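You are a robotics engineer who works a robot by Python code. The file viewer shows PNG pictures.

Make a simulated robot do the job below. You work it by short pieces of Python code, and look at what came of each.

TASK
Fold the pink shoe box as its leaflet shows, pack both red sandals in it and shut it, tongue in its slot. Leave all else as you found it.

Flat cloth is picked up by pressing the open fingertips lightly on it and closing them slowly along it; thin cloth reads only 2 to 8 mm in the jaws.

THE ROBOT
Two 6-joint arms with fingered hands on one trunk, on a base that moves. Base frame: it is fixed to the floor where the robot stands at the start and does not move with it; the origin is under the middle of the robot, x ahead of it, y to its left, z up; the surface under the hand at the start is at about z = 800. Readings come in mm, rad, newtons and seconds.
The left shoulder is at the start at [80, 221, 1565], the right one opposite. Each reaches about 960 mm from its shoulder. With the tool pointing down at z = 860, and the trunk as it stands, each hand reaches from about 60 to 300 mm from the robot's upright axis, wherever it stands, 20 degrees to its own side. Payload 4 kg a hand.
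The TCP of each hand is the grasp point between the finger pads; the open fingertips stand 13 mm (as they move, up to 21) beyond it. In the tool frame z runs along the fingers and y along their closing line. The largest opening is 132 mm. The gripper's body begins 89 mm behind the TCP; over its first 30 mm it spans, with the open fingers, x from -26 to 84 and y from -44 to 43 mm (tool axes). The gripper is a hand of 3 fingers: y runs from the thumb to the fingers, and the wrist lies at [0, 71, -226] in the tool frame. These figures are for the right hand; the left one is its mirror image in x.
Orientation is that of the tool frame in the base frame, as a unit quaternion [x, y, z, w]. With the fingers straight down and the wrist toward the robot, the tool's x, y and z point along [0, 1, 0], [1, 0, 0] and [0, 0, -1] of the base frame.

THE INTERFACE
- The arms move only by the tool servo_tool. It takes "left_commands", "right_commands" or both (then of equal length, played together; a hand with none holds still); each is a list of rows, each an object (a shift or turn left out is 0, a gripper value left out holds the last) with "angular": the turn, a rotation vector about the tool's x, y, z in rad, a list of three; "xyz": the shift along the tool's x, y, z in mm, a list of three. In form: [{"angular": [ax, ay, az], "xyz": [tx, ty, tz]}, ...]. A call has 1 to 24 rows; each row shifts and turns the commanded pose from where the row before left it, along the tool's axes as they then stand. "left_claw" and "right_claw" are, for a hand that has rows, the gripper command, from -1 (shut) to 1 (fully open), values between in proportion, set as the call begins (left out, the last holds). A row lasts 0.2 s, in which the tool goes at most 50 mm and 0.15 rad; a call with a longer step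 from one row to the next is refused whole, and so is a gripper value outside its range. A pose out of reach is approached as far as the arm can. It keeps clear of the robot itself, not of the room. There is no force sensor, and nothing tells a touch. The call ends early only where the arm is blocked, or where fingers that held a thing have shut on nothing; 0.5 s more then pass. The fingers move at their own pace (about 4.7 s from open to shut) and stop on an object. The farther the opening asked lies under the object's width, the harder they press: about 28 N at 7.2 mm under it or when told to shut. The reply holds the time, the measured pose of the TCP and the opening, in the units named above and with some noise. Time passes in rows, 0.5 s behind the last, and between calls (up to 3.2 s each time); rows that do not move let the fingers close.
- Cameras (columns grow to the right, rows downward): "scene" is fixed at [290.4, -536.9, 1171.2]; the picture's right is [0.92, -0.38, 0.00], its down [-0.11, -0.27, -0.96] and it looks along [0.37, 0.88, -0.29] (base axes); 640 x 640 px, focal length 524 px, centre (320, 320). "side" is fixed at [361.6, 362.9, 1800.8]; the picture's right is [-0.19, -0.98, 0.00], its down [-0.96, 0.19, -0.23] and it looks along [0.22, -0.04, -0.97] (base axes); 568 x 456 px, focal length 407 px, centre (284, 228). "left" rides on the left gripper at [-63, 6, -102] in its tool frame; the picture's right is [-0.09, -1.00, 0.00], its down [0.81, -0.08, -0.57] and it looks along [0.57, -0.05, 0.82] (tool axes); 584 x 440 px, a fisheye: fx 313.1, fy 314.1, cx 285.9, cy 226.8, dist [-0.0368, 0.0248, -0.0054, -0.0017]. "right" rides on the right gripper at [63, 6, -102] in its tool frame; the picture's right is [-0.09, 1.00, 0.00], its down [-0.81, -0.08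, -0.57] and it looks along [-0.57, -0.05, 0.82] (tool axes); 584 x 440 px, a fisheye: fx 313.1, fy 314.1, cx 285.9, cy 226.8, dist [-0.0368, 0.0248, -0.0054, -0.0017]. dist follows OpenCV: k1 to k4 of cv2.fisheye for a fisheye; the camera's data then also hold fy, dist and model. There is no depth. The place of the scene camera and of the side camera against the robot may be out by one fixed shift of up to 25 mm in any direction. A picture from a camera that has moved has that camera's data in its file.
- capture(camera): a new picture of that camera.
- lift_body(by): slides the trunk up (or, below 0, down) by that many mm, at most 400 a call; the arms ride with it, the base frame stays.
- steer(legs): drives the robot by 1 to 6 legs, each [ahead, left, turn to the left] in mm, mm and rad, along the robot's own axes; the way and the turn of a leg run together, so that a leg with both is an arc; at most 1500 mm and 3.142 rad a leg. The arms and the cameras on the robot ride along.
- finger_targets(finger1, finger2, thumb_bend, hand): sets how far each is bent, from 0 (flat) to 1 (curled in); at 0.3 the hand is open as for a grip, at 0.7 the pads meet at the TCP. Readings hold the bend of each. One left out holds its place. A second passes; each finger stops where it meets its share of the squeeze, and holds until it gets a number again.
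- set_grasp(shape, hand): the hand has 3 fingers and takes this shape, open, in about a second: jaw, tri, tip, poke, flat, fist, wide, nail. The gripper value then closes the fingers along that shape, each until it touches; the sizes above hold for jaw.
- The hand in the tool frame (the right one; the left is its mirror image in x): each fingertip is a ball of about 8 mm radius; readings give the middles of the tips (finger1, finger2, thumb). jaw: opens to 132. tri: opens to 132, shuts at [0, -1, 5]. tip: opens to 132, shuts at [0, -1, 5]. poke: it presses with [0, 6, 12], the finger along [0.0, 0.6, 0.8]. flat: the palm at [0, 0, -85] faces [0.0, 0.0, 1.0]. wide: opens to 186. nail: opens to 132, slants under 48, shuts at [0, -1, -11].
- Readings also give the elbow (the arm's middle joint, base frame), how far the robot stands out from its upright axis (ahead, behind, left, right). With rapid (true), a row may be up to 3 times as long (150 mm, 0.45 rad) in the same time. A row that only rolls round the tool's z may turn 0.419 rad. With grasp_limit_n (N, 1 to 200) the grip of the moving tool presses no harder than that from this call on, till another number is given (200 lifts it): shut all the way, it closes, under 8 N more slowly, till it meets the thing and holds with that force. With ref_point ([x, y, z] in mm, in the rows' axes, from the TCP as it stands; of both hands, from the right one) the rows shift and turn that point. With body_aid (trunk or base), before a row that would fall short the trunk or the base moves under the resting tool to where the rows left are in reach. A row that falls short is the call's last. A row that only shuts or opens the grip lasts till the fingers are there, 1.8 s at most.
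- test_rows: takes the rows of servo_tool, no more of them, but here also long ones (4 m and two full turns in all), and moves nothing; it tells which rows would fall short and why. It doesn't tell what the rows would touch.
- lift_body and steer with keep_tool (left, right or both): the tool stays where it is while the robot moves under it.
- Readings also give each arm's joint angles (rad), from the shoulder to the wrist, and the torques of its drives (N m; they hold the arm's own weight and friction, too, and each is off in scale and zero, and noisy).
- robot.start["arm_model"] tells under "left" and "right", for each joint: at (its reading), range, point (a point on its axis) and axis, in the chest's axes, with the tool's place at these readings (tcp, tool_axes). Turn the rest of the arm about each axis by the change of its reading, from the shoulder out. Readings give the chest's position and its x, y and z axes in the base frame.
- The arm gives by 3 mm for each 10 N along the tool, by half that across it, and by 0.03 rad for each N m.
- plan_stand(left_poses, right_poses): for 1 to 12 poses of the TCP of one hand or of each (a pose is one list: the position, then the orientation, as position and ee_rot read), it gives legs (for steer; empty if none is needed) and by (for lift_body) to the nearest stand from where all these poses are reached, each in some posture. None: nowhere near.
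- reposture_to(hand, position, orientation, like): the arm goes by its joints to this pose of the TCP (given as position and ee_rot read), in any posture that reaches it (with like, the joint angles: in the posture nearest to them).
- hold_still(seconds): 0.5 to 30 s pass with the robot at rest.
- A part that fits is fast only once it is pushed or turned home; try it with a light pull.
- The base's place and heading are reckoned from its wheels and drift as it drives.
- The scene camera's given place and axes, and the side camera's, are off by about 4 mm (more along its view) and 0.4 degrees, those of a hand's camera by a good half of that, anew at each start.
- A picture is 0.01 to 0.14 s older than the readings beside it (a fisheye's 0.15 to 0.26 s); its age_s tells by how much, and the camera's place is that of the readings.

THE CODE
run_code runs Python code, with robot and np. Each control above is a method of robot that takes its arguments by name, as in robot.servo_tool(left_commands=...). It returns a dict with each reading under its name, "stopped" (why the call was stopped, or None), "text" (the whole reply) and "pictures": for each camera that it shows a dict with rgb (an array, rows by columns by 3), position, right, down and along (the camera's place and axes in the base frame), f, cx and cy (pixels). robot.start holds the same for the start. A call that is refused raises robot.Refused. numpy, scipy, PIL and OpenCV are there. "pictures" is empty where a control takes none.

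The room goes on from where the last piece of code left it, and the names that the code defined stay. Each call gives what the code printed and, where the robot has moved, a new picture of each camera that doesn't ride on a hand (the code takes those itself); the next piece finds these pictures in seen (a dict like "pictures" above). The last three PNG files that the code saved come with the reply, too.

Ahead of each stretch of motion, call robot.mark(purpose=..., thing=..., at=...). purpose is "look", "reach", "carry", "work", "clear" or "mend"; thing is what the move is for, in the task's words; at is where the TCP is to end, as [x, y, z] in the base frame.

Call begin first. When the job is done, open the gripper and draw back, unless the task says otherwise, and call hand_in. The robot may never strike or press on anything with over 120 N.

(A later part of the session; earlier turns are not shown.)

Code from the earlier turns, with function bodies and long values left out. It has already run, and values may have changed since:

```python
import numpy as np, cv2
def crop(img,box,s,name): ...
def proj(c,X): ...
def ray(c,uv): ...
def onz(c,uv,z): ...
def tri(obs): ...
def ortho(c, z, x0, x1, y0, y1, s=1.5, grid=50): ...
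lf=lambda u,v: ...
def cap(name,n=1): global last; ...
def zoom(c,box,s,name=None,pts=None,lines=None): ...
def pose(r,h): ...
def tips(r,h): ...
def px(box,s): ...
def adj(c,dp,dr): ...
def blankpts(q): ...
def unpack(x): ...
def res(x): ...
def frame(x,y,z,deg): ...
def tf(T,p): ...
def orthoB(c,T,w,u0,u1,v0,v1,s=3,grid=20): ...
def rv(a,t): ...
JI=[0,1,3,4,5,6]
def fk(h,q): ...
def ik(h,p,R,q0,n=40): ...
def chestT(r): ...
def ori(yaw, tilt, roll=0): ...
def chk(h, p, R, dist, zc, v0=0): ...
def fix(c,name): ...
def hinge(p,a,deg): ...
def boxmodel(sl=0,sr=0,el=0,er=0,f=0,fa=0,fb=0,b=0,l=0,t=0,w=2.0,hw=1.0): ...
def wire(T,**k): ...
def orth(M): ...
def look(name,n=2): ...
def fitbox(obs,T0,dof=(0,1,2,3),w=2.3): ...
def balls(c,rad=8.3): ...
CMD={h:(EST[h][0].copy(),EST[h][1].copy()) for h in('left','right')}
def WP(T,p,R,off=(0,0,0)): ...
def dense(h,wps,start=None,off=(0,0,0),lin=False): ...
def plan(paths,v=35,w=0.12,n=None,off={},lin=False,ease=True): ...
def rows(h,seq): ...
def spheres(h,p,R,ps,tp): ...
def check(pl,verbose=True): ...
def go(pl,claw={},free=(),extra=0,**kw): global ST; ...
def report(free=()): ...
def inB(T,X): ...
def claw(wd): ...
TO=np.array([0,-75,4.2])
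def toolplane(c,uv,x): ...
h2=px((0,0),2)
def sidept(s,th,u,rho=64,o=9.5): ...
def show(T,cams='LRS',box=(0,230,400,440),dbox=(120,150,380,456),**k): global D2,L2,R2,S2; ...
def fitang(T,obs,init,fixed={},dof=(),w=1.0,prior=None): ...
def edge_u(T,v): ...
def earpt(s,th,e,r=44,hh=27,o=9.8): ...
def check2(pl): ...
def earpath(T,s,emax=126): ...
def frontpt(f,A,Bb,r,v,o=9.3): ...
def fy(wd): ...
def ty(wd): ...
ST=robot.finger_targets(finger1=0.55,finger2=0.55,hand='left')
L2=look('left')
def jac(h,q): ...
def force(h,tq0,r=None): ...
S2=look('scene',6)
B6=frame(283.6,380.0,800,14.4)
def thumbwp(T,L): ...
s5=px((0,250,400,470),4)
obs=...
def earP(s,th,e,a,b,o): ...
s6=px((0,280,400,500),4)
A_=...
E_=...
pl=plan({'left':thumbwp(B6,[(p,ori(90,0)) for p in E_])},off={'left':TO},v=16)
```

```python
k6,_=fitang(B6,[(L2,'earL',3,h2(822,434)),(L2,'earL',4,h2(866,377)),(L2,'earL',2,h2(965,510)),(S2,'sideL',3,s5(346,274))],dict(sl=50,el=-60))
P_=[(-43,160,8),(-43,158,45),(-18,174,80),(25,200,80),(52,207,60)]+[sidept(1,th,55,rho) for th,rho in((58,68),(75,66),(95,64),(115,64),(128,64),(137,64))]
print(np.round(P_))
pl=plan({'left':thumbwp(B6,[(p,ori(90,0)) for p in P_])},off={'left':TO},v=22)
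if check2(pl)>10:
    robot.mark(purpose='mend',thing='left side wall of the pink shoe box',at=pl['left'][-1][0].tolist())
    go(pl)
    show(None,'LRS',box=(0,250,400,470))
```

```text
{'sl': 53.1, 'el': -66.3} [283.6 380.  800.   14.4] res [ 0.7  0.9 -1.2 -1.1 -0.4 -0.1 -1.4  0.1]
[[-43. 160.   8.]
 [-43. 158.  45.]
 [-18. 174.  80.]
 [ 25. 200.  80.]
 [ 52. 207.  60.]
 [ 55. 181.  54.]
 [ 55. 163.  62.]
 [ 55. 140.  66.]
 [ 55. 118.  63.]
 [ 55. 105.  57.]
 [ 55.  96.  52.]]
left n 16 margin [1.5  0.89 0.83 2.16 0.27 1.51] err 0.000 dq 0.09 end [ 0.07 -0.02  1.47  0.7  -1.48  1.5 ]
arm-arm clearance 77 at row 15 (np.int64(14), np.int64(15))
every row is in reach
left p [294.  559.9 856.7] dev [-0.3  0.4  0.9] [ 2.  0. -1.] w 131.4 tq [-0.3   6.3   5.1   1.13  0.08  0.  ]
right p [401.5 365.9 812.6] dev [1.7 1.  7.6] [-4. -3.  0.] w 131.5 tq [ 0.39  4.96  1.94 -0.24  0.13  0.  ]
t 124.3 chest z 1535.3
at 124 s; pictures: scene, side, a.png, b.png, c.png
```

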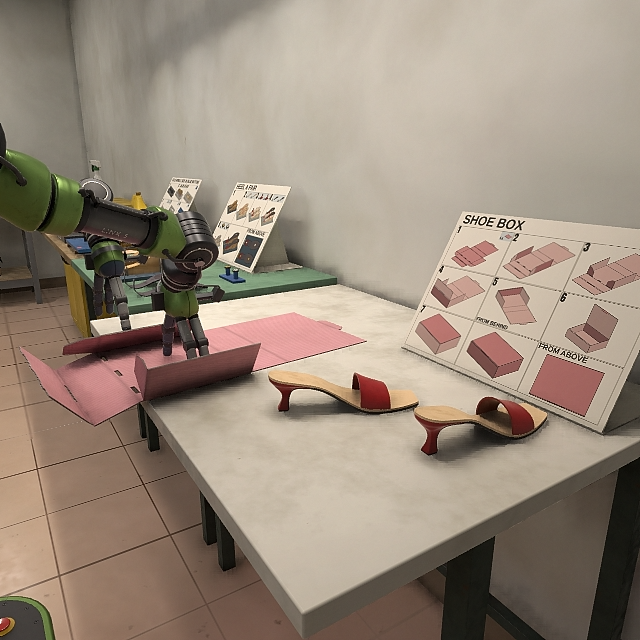

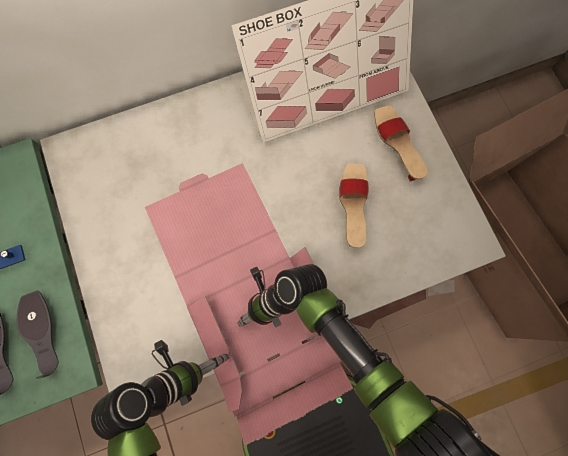

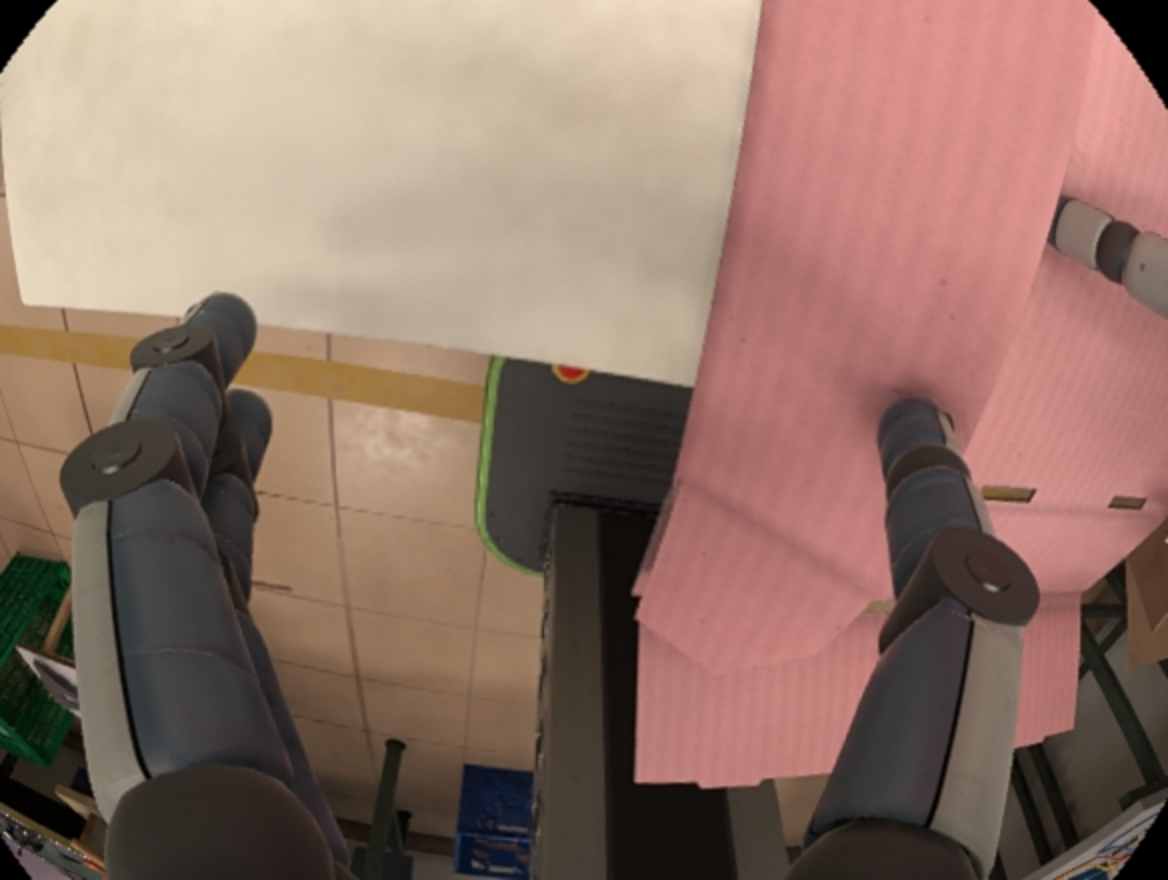

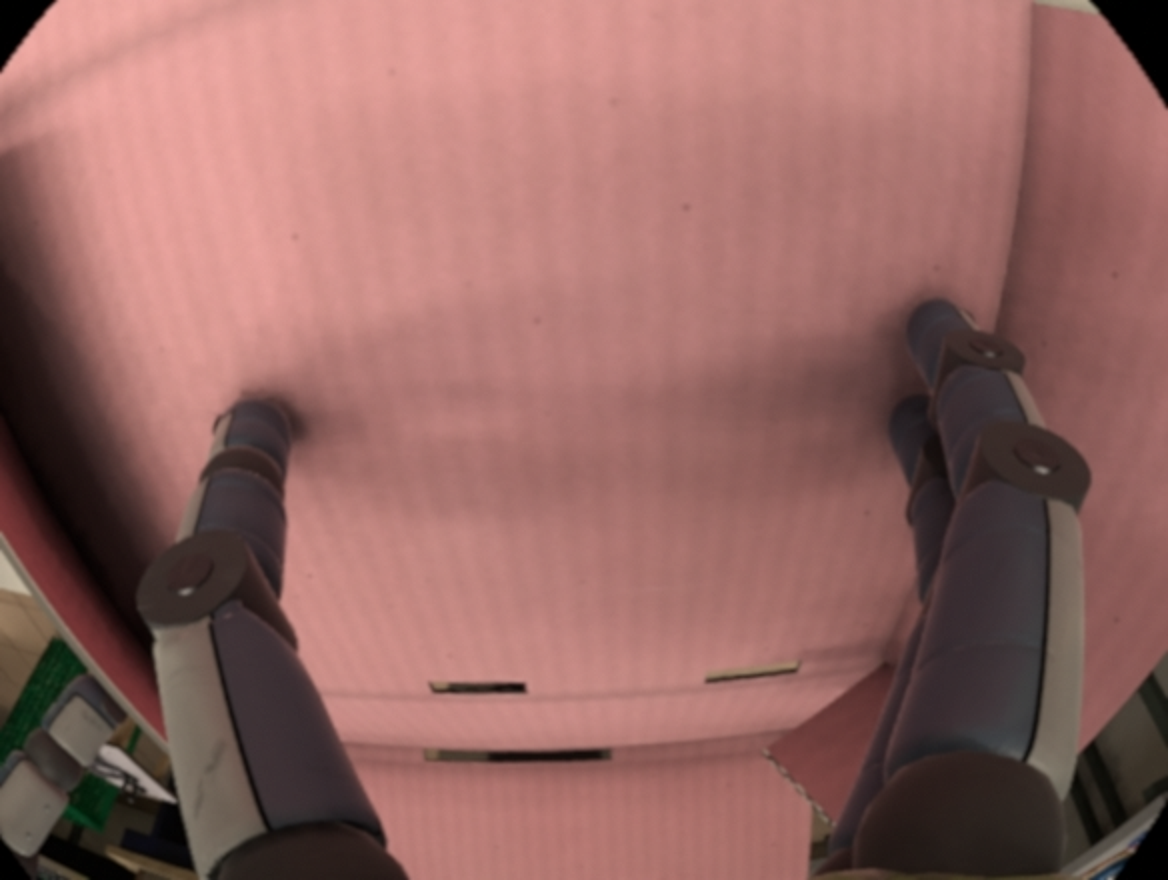

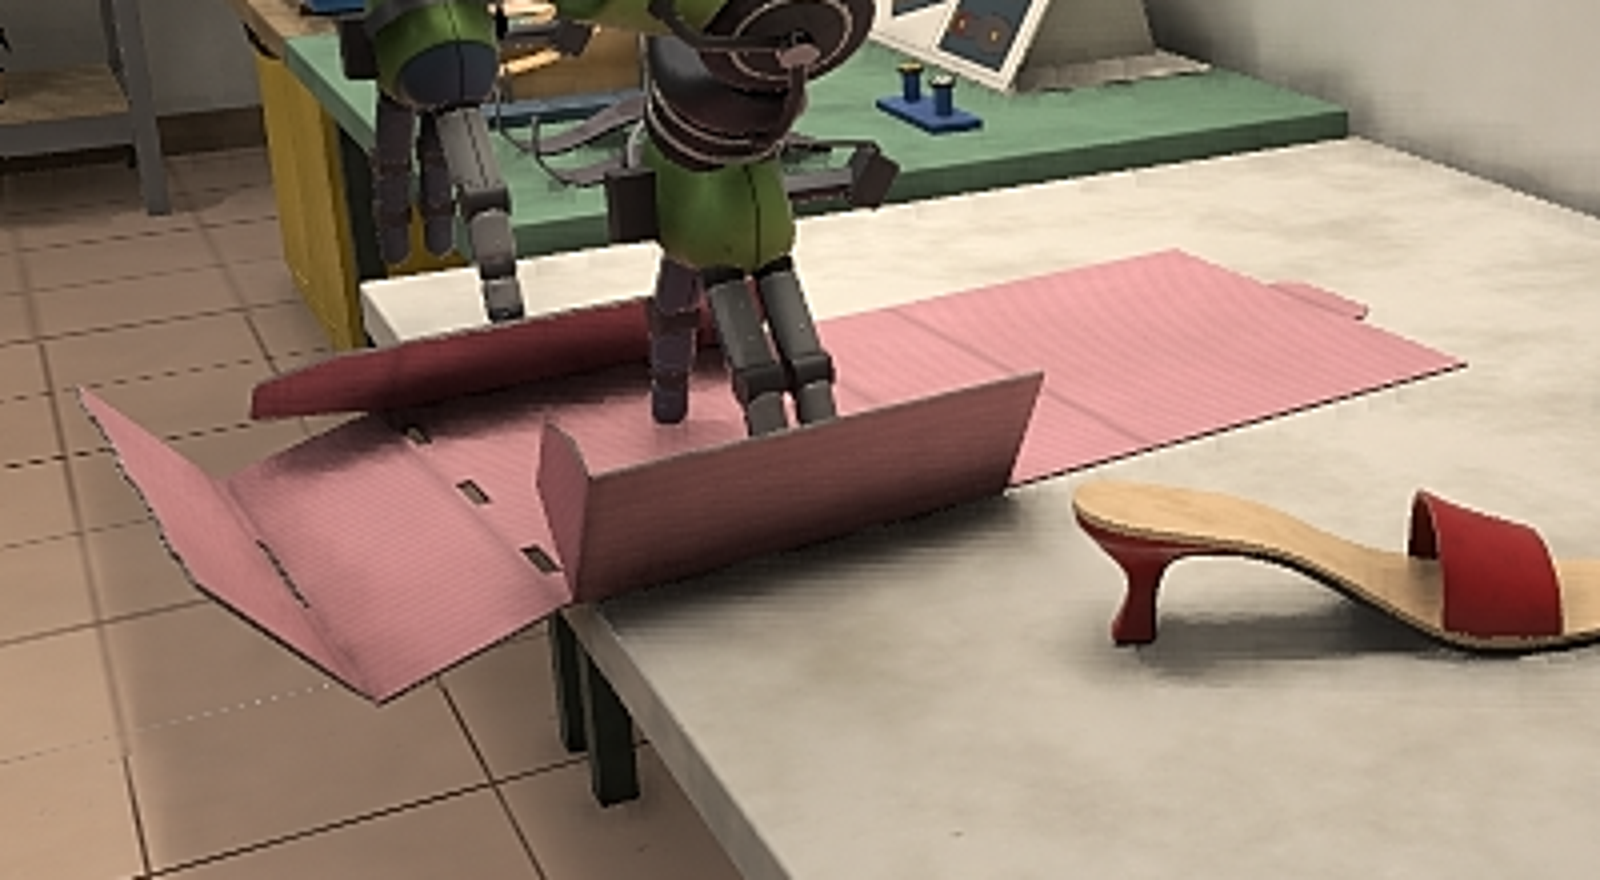

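```python
TL1=np.array(ST['left_joint torques'])[JI]
pl=plan({'left':thumbwp(B6,[(sidept(1,145,55,62),ori(90,0))])},off={'left':TO},n=2)
robot.mark(purpose='mend',thing='left side wall of the pink shoe box',at=pl['left'][-1][0].tolist())
go(pl); print(force('left',TL1))
show(None,'LS',box=(0,250,400,470))
```

```text
left p [295.9 555.3 850.3] dev [0.4 0.7 1.8] [-6. -1. -5.] w 131.5 tq [-1.06  6.85  4.53  0.99  0.37 -0.08]
right p [401.5 365.8 812.9] dev [1.7 0.9 7.9] [ 2. -2.  0.] w 131.5 tq [-1.05  6.15  0.52 -0.32 -0.11 -0.08]
t 125.3 chest z 1534.8
[ 1.6  -0.75 -2.79]
at 125 s; pictures: scene, side, a.png, b.png
```

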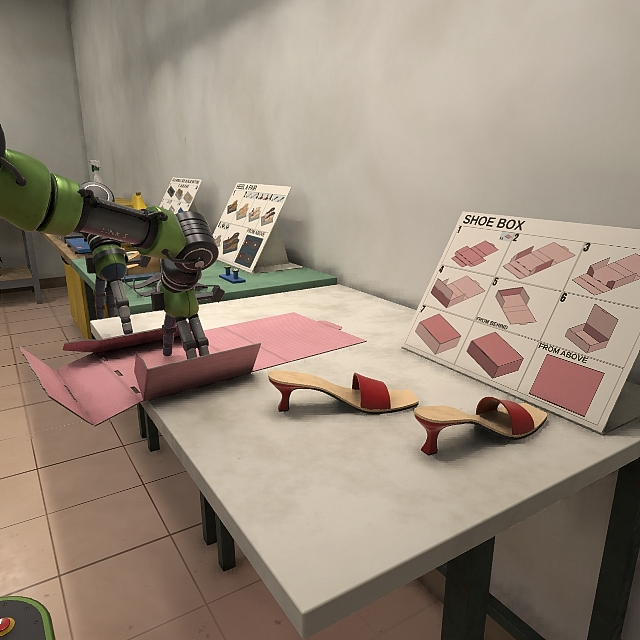

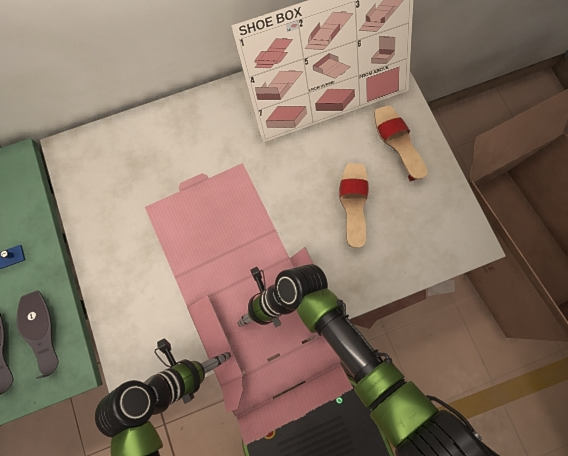

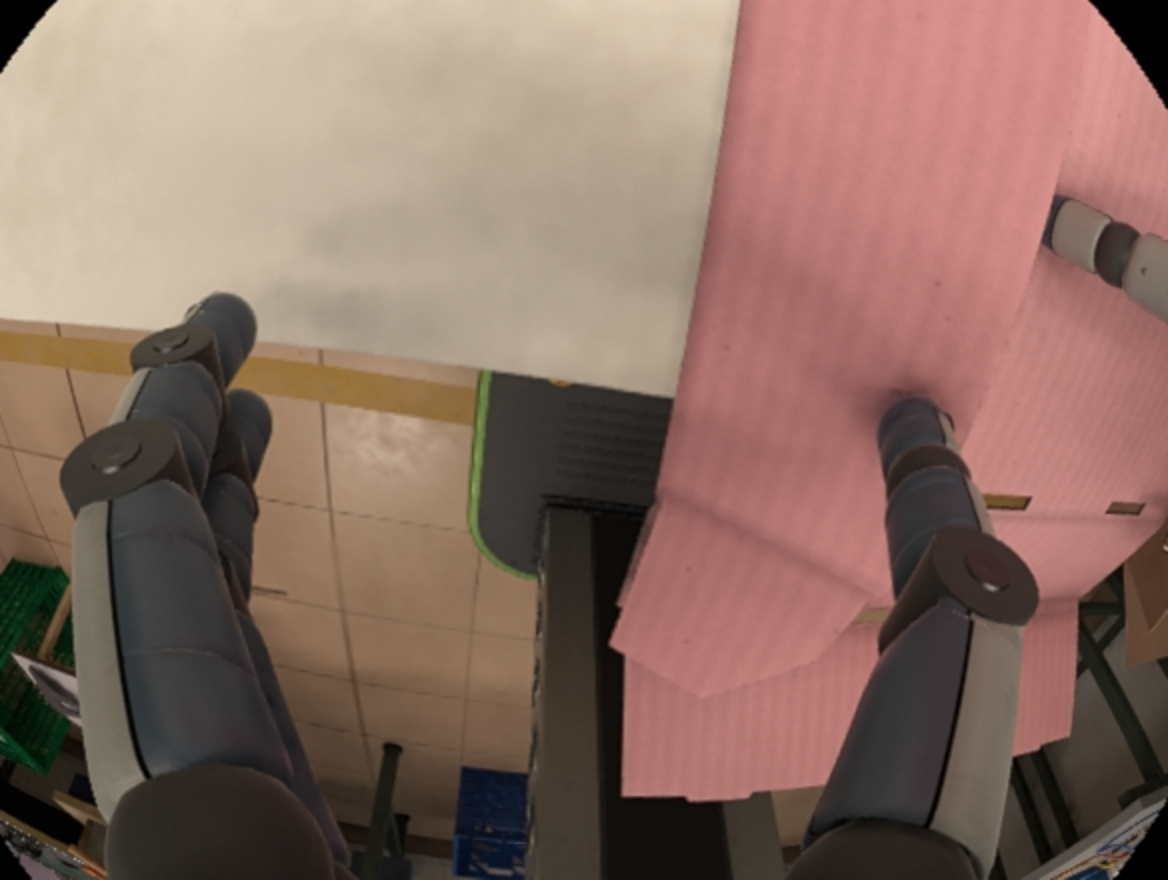

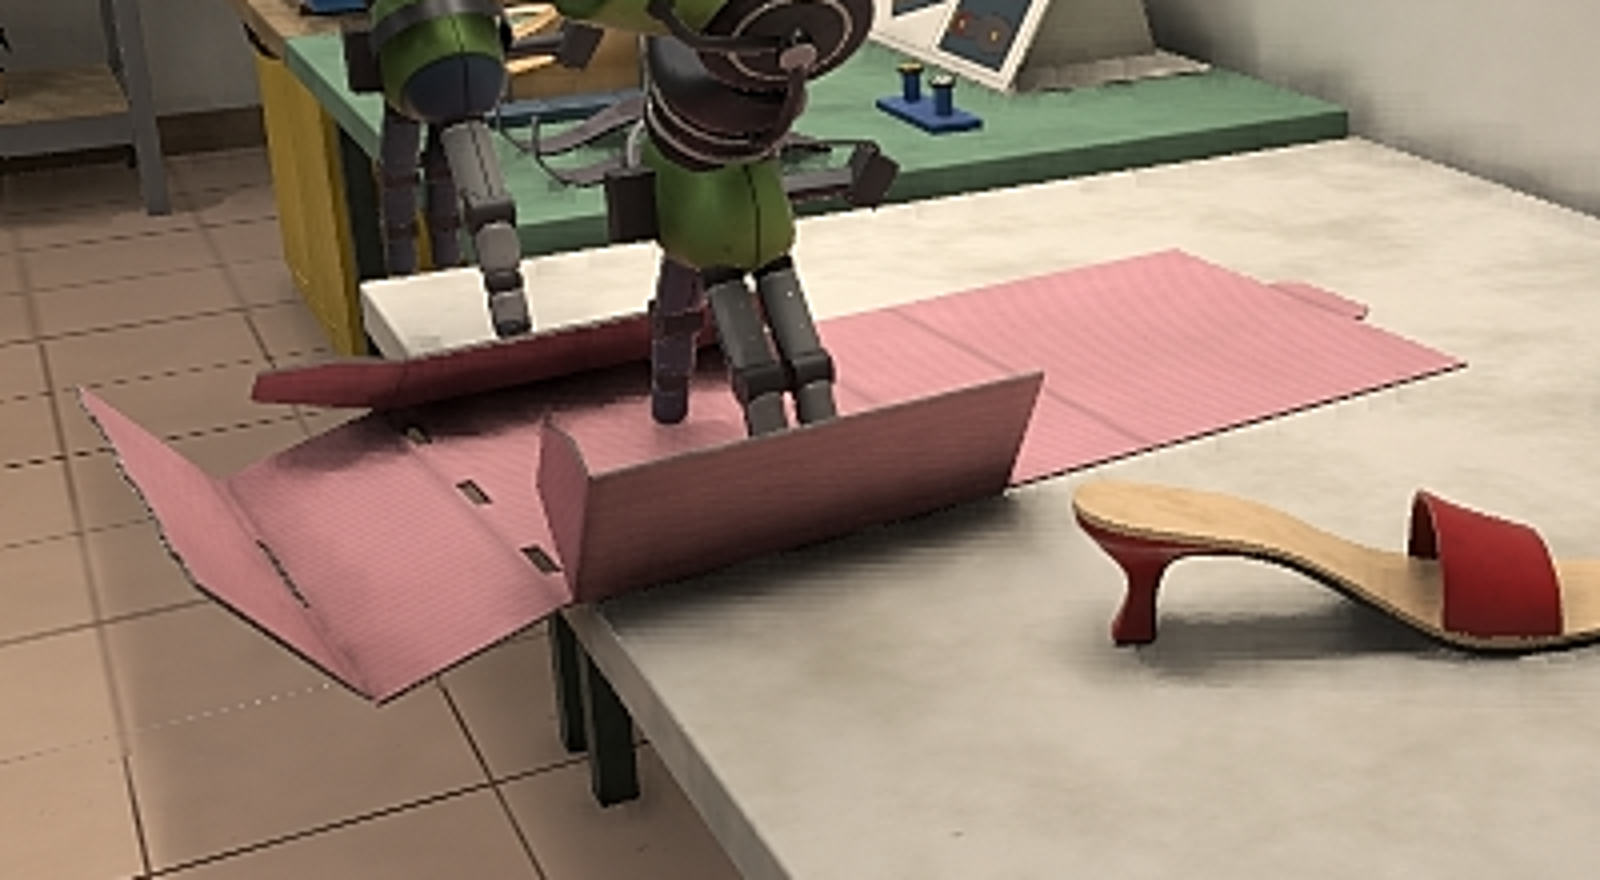

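```python
k6,_=fitang(B6,[(L2,'earL',3,h2(705,696)),(L2,'earL',4,h2(610,642)),(S2,'sideL',3,s5(411,361)),(S2,'earL',4,s5(251,402))],dict(sl=140,el=-30))
pl=plan({'left':thumbwp(B6,[(sidept(1,153,55,61),ori(90,0))])},off={'left':TO},n=2)
robot.mark(purpose='mend',thing='left side wall of the pink shoe box',at=pl['left'][-1][0].tolist())
go(pl); print(force('left',TL1))
show(None,'LS',box=(0,250,400,470))
```

```text
{'sl': 143.3, 'el': -16.9} [283.6 380.  800.   14.4] res [ 0.7  1.4  1.8  1.4 -1.6 -0.8 -1.   0.2]
left p [297.5 552.7 848.4] dev [0.8 2.6 7. ] [-27.  -9.  -7.] w 130.9 tq [-3.    3.91  2.31  0.81  0.59 -0.11]
right p [401.3 366.2 812.7] dev [1.5 1.3 7.7] [ 2. -2.  0.] w 132.1 tq [-1.07  5.72  0.74 -0.08 -0.2   0.07]
t 126.3 chest z 1535.6
[  2.34  -3.63 -11.19]
at 126 s; pictures: scene, side, a.png, b.png
```

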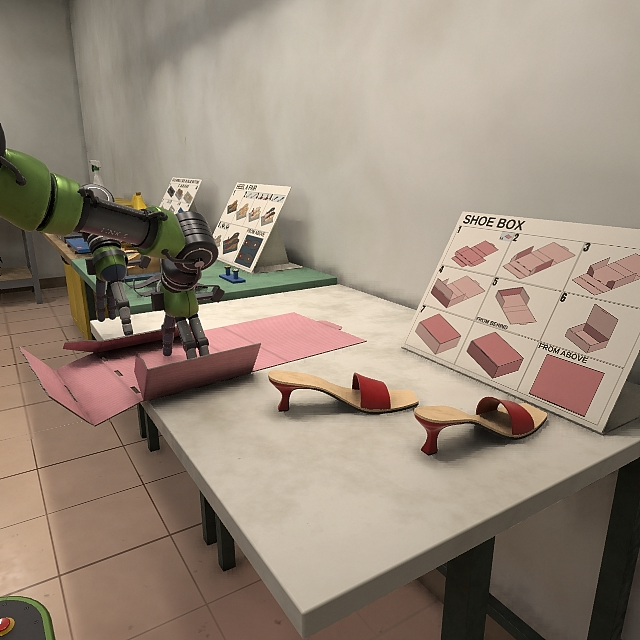

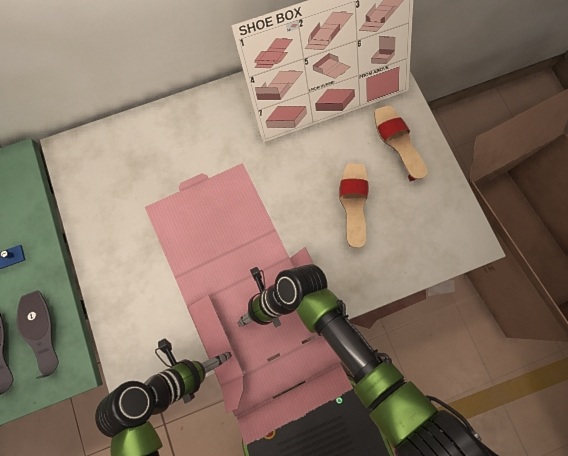

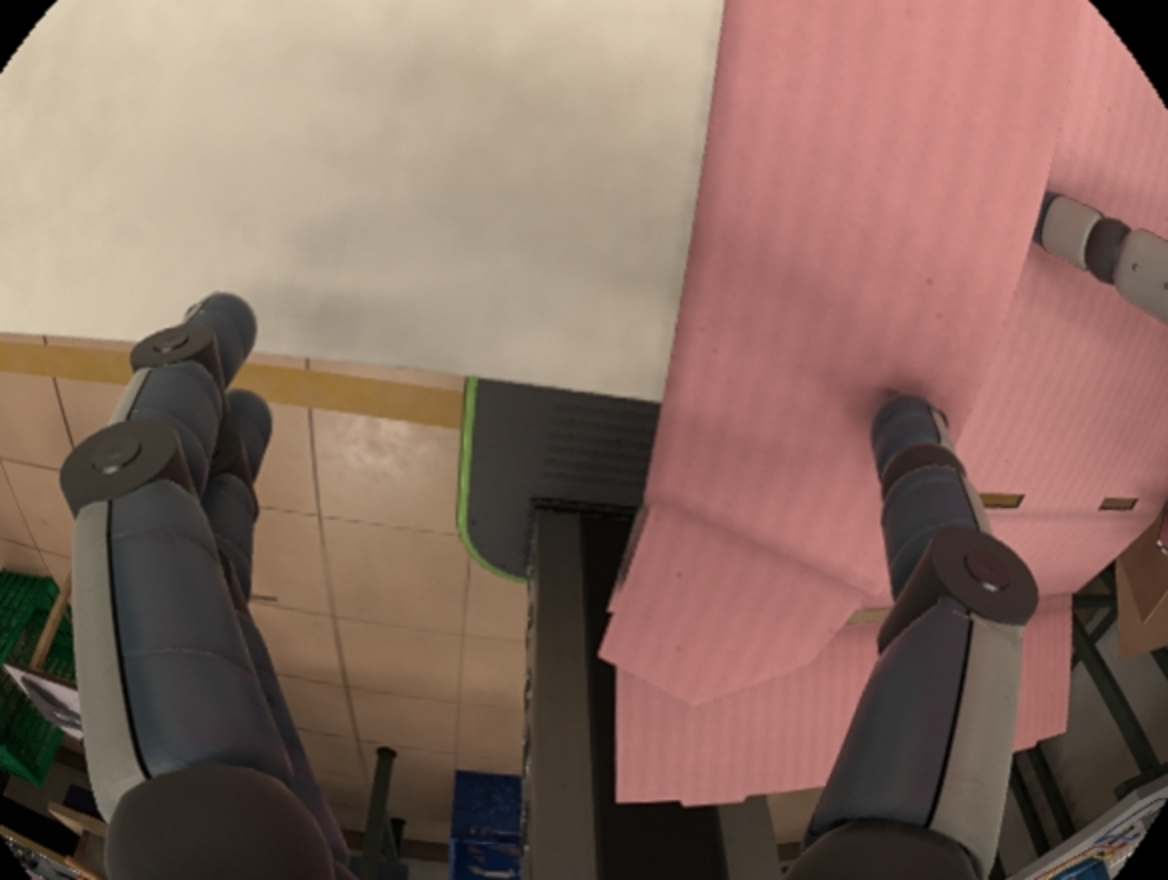

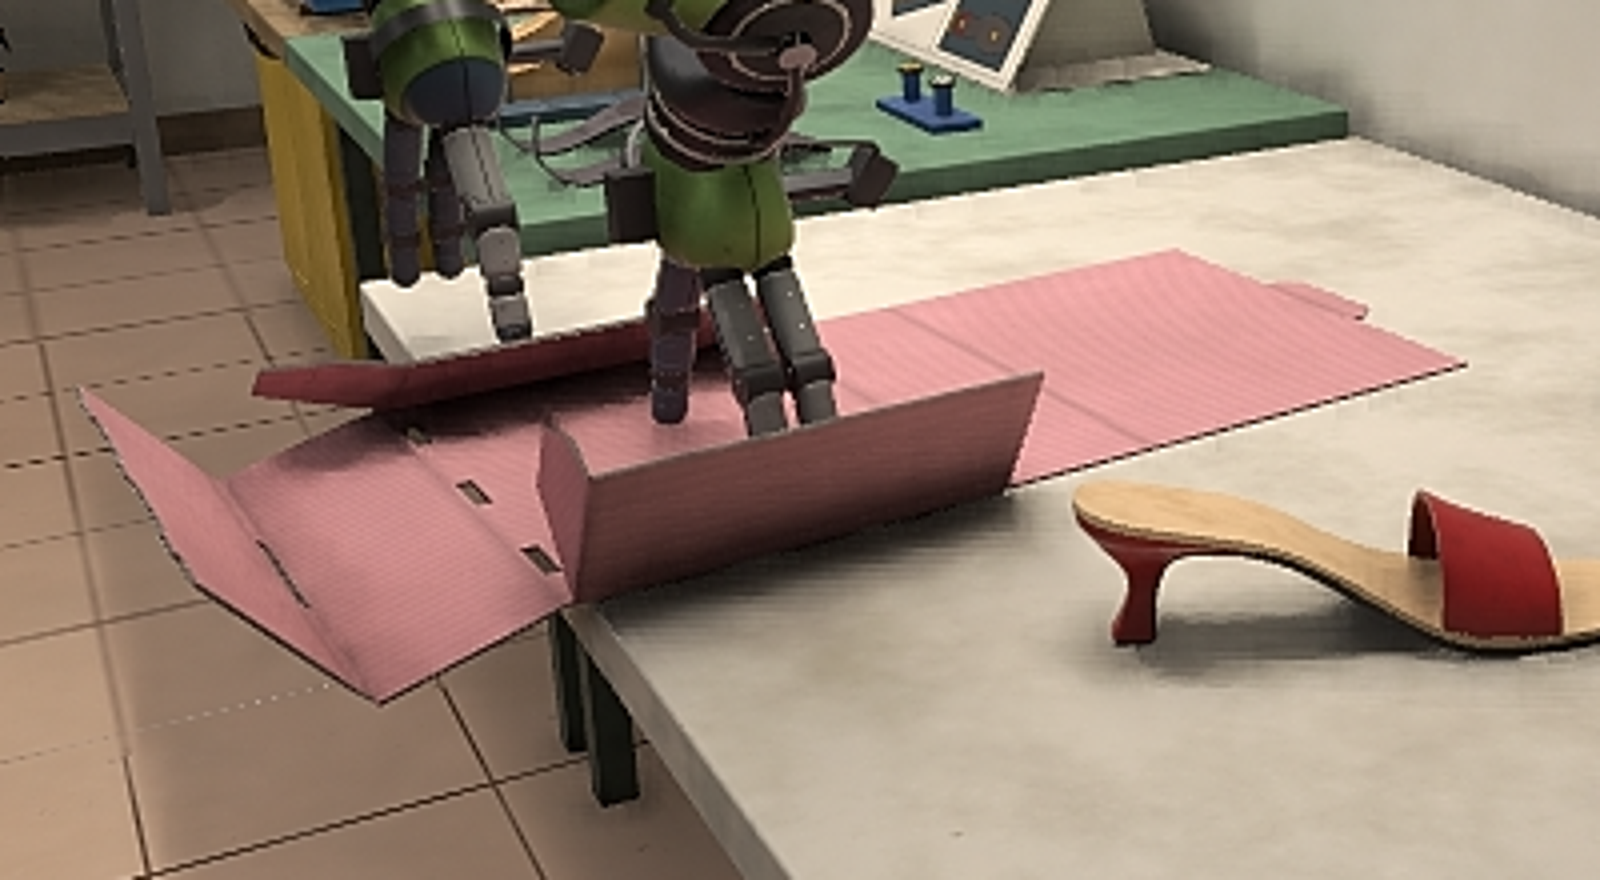

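```python
P_=[sidept(1,120,55,62),sidept(1,95,50,58,12),(35,170,46),(-5,183,34),earP(1,83,-22,44,25,-16)]
pl=plan({'left':thumbwp(B6,[(p,ori(90,0)) for p in P_])},off={'left':TO},v=26)
if check2(pl)>10:
    robot.mark(purpose='reach',thing='left ear of the pink shoe box',at=pl['left'][-1][0].tolist())
    go(pl)
    show(None,'LRS',box=(0,250,400,470))
```

```text
left n 9 margin [1.52 0.95 1.01 2.16 0.4  1.51] err 0.000 dq 0.06 end [ 0.33 -0.21  1.56  0.67 -1.57  1.24]
arm-arm clearance 73 at row 0 (np.int64(14), np.int64(15))
every row is in reach
left p [191.9 610.4 827.2] dev [2.1 0.9 1. ] [ 4.  2. -1.] w 131.6 tq [-0.32  3.04  5.48  0.73 -0.11  0.01]
right p [401.6 365.9 812.7] dev [1.8 1.  7.7] [ 0. -2.  0.] w 131.6 tq [-0.34  5.64  1.14 -0.33  0.05 -0.03]
t 128.7 chest z 1534.7
at 129 s; pictures: scene, side, a.png, b.png, c.png
```

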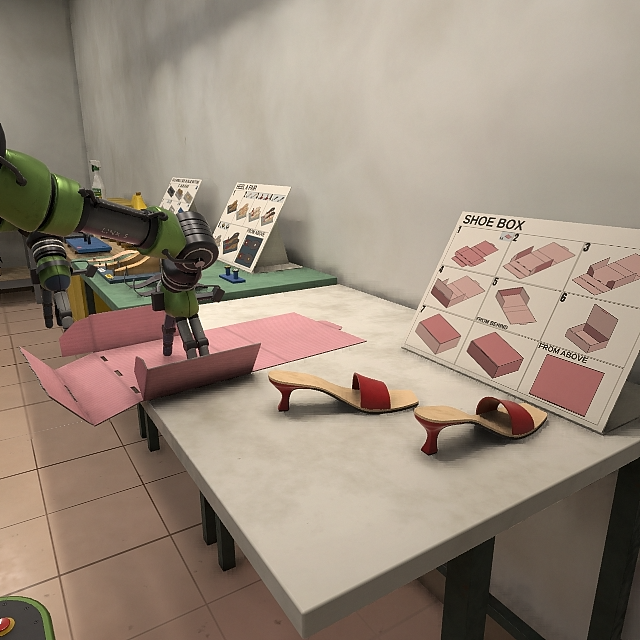

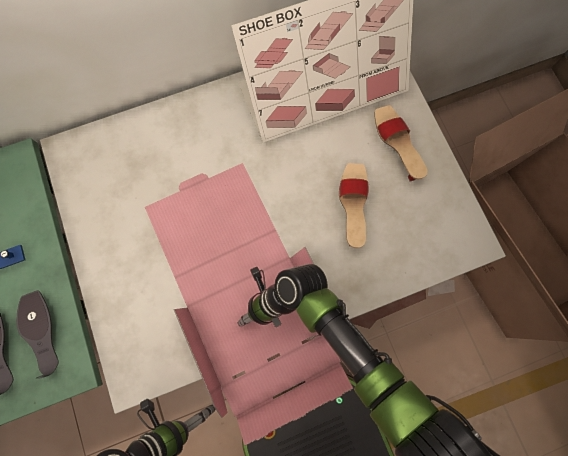

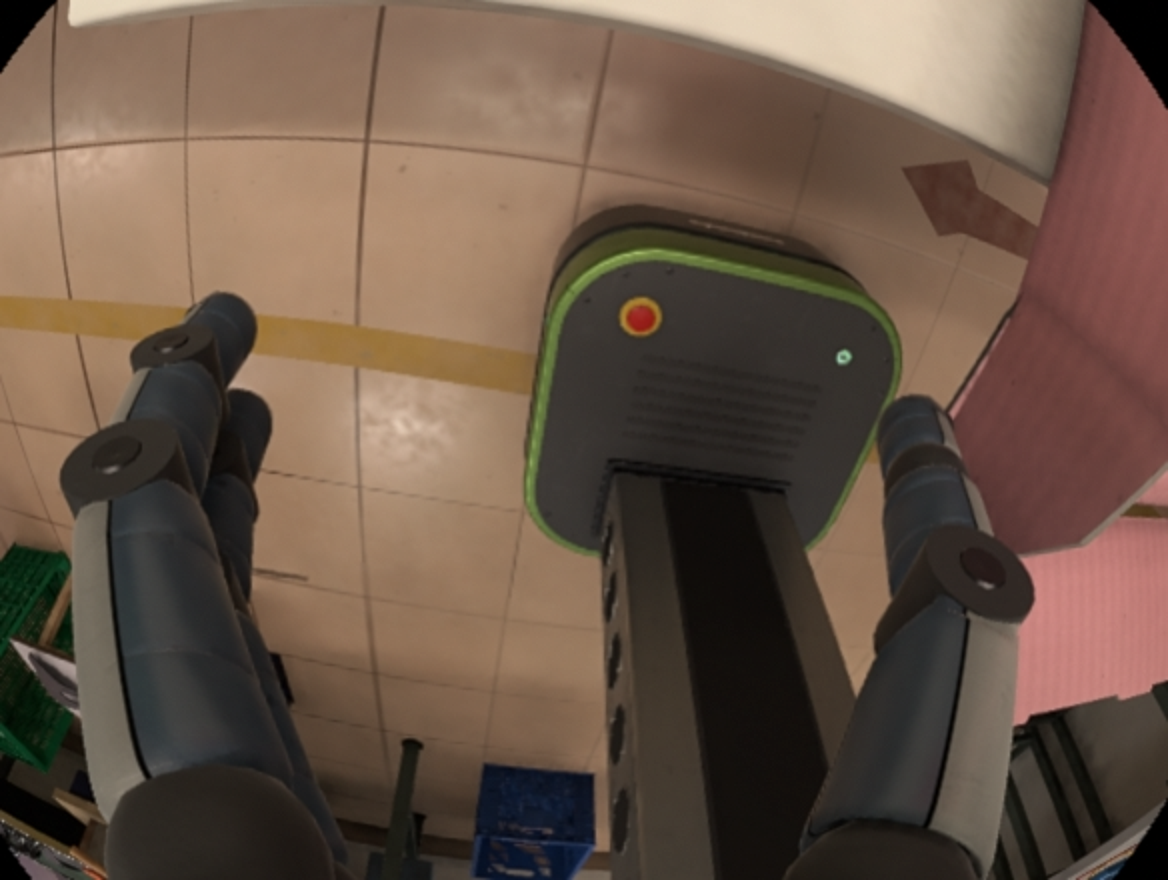

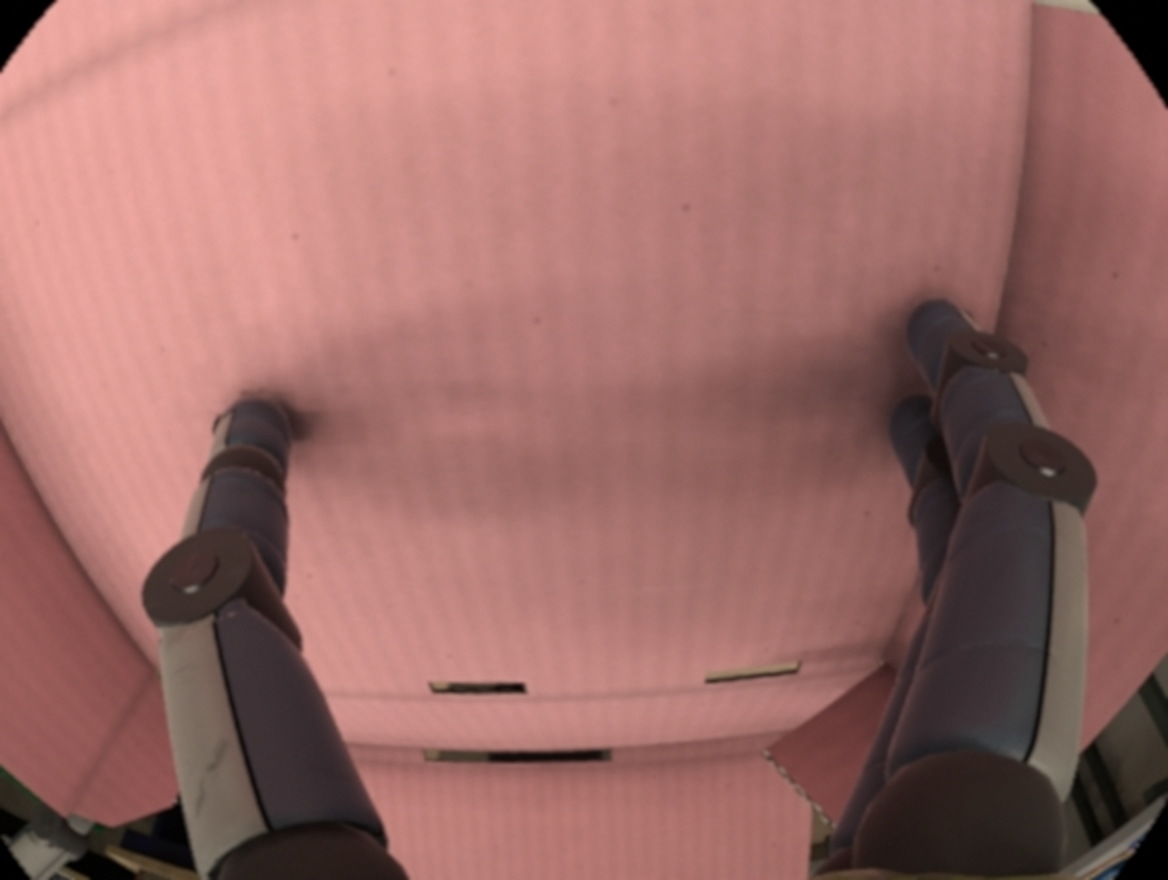

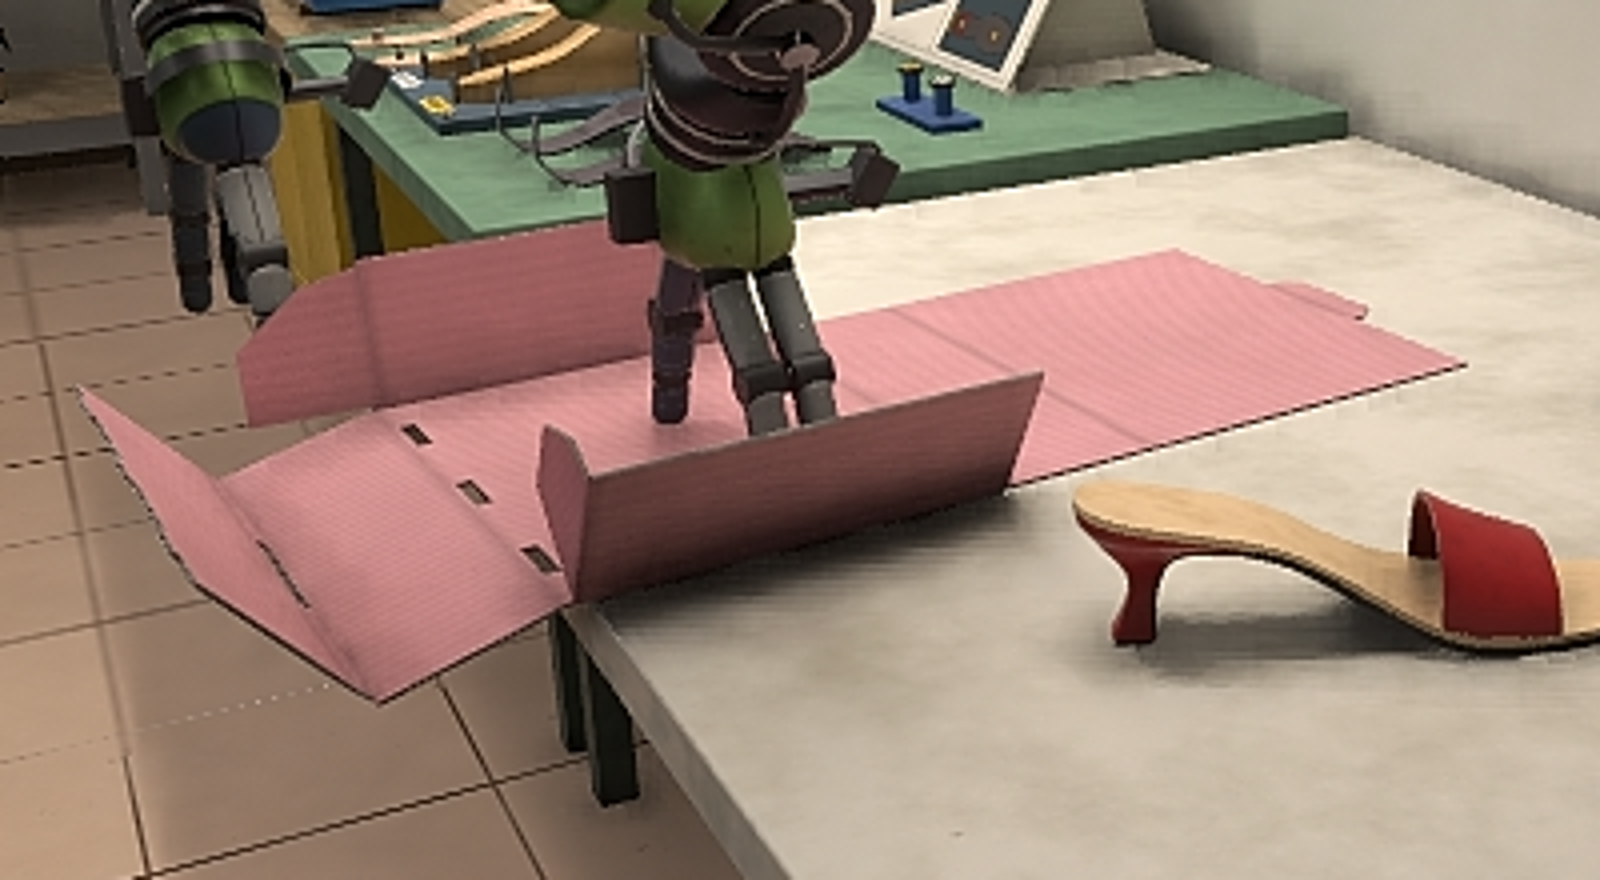

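```python
D2=look('side',6)
zoom(D2,(145,300,245,430),8,'a.png',None,wire(B6,w=1,sl=80,el=-5,f=-16.5,fa=68))
k6,_=fitang(B6,[(L2,'earL',2,h2(1083,543)),(S2,'sideL',3,s5(357,260)),(S2,'earL',4,s5(247,428)),(S2,'earL',3,s5(238,354))],dict(sl=80,el=-10))
```

```text
{'sl': 86.1, 'el': -20.6} [283.6 380.  800.   14.4] res [-0.4  4.   0.3  1.   0.2 -1.3 -0.7 -1.6]
at 129 s; pictures: a.png
```

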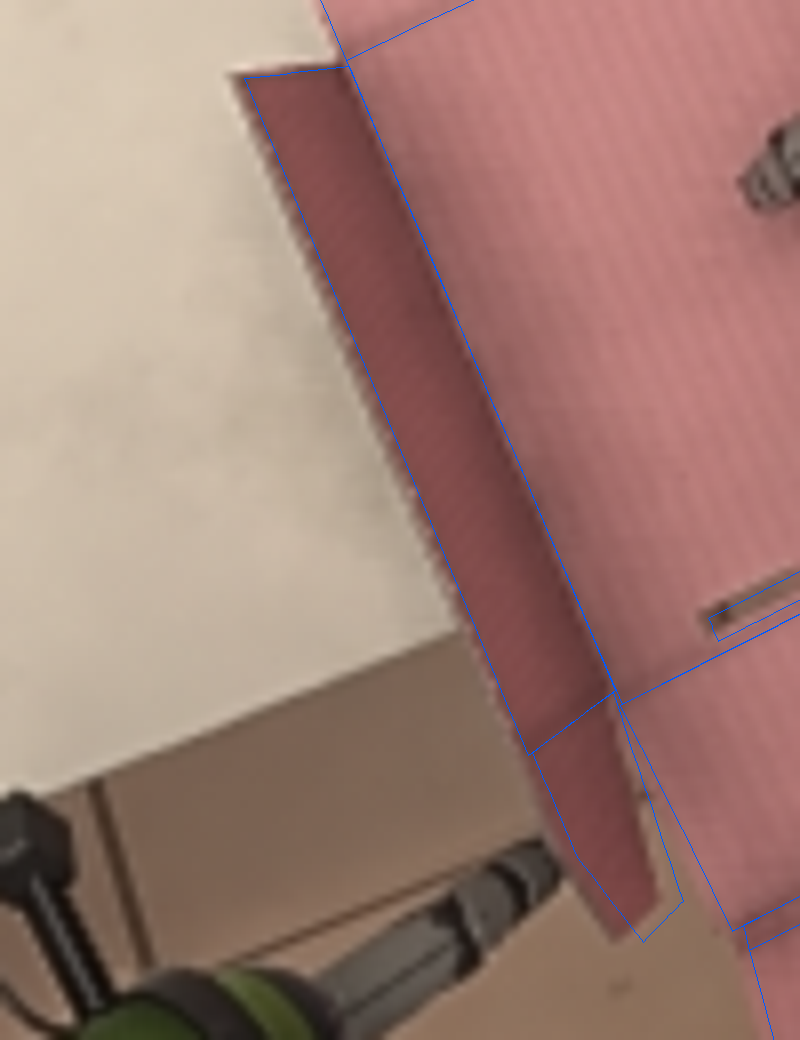

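```python
P_=[earP(1,85,e,44,25,-9.5) for e in(-10,15,40,65,90,112,134)]
pl=plan({'left':thumbwp(B6,[(p,ori(90,0)) for p in P_])},off={'left':TO},v=17)
ok=check2(pl)>10
if ok:
    robot.mark(purpose='work',thing='left ear of the pink shoe box',at=pl['left'][-1][0].tolist())
    ok=go(pl); Lx=look('left'); zoom(Lx,(0,0,584,440),2,'a.png')
if ok:
    r0=inB(B6,CMD['right'][0]+CMD['right'][1]@np.array(TO)); print(r0)
    PL=[earP(1,84,105,44,27,-10),earP(1,82,75,44,34,-11),(-18,92,75),(0,78,98),(60,20,100),(104,-28,96),(110,-33,65),(110,-33,22)]
    PR=[r0+[0,0,40],r0+[-2,-4,85],(70,-40,98),(30,-104,94),(23,-112,70),earP(-1,62,96,45,20,16)]
    pl=plan({'left':thumbwp(B6,[(p,ori(90,0)) for p in PL])},off={'left':TO},v=28)
    n=len(pl['left']); sR=plan({'right':thumbwp(B6,[(p,ori(-90,0)) for p in PR])},off={'right':TO},n=n-1)['right']; pl['right']=sR+[sR[-1]]
    for w_ in(12,6,2): pl['left'].append(WP(B6,(110,-33,w_),ori(90,0),TO)); pl['right'].append(sR[-1])
    print(PR[-1])
    if check2(pl)>10:
        robot.mark(purpose='mend',thing='right ear of the pink shoe box',at=pl['right'][-1][0].tolist())
        go(pl)
    show(None,' RS',box=(0,250,400,470))
```

```text
left n 10 margin [1.56 0.9  0.95 2.15 0.45 1.54] err 0.000 dq 0.05 end [ 0.08 -0.08  1.47  0.71 -1.44  1.45]
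arm-arm clearance 95 at row 9 (np.int64(14), np.int64(14))
every row is in reach
left p [265.8 556.8 833.2] dev [ 1.9  0.6 -0.2] [ 4.  2. -3.] w 130.6 tq [-0.3   6.49  5.87  0.5   0.3   0.08]
right p [401.6 365.9 812.7] dev [1.8 1.  7.7] [-3. -5. -2.] w 131.7 tq [-0.69  5.38  0.77 -0.29  0.09  0.02]
t 131.3 chest z 1534.7
[107.38  31.48   0.8 ]
[  21.62 -107.85   38.88]
left n 17 margin [1.64 0.93 0.8  2.11 0.46 1.22] err 0.000 dq 0.11 end [-0.23  0.25  0.97  0.75 -1.12  1.57]
right n 17 margin [1.61 1.13 0.91 2.12 0.34 1.34] err 0.000 dq 0.14 end [ 0.08 -0.    1.42  0.69 -1.55  1.35]
arm-arm clearance 68 at row 7 (np.int64(14), np.int64(14))
every row is in reach
left p [381.7 447.3 813.6] dev [ 2.  -0.7  7.4] [ 4. -1. -3.] w 131.5 tq [-0.13  5.17  1.28 -0.6   0.96 -0.43]
right p [349.6 206.6 844.8] dev [-0.4 -1.7  1.7] [ 0. -2. -3.] w 131.1 tq [ 0.    7.89  5.33  0.38 -0.21 -0.12]
t 136.1 chest z 1534.0
at 136 s; pictures: scene, side, a.png, b.png, c.png
```

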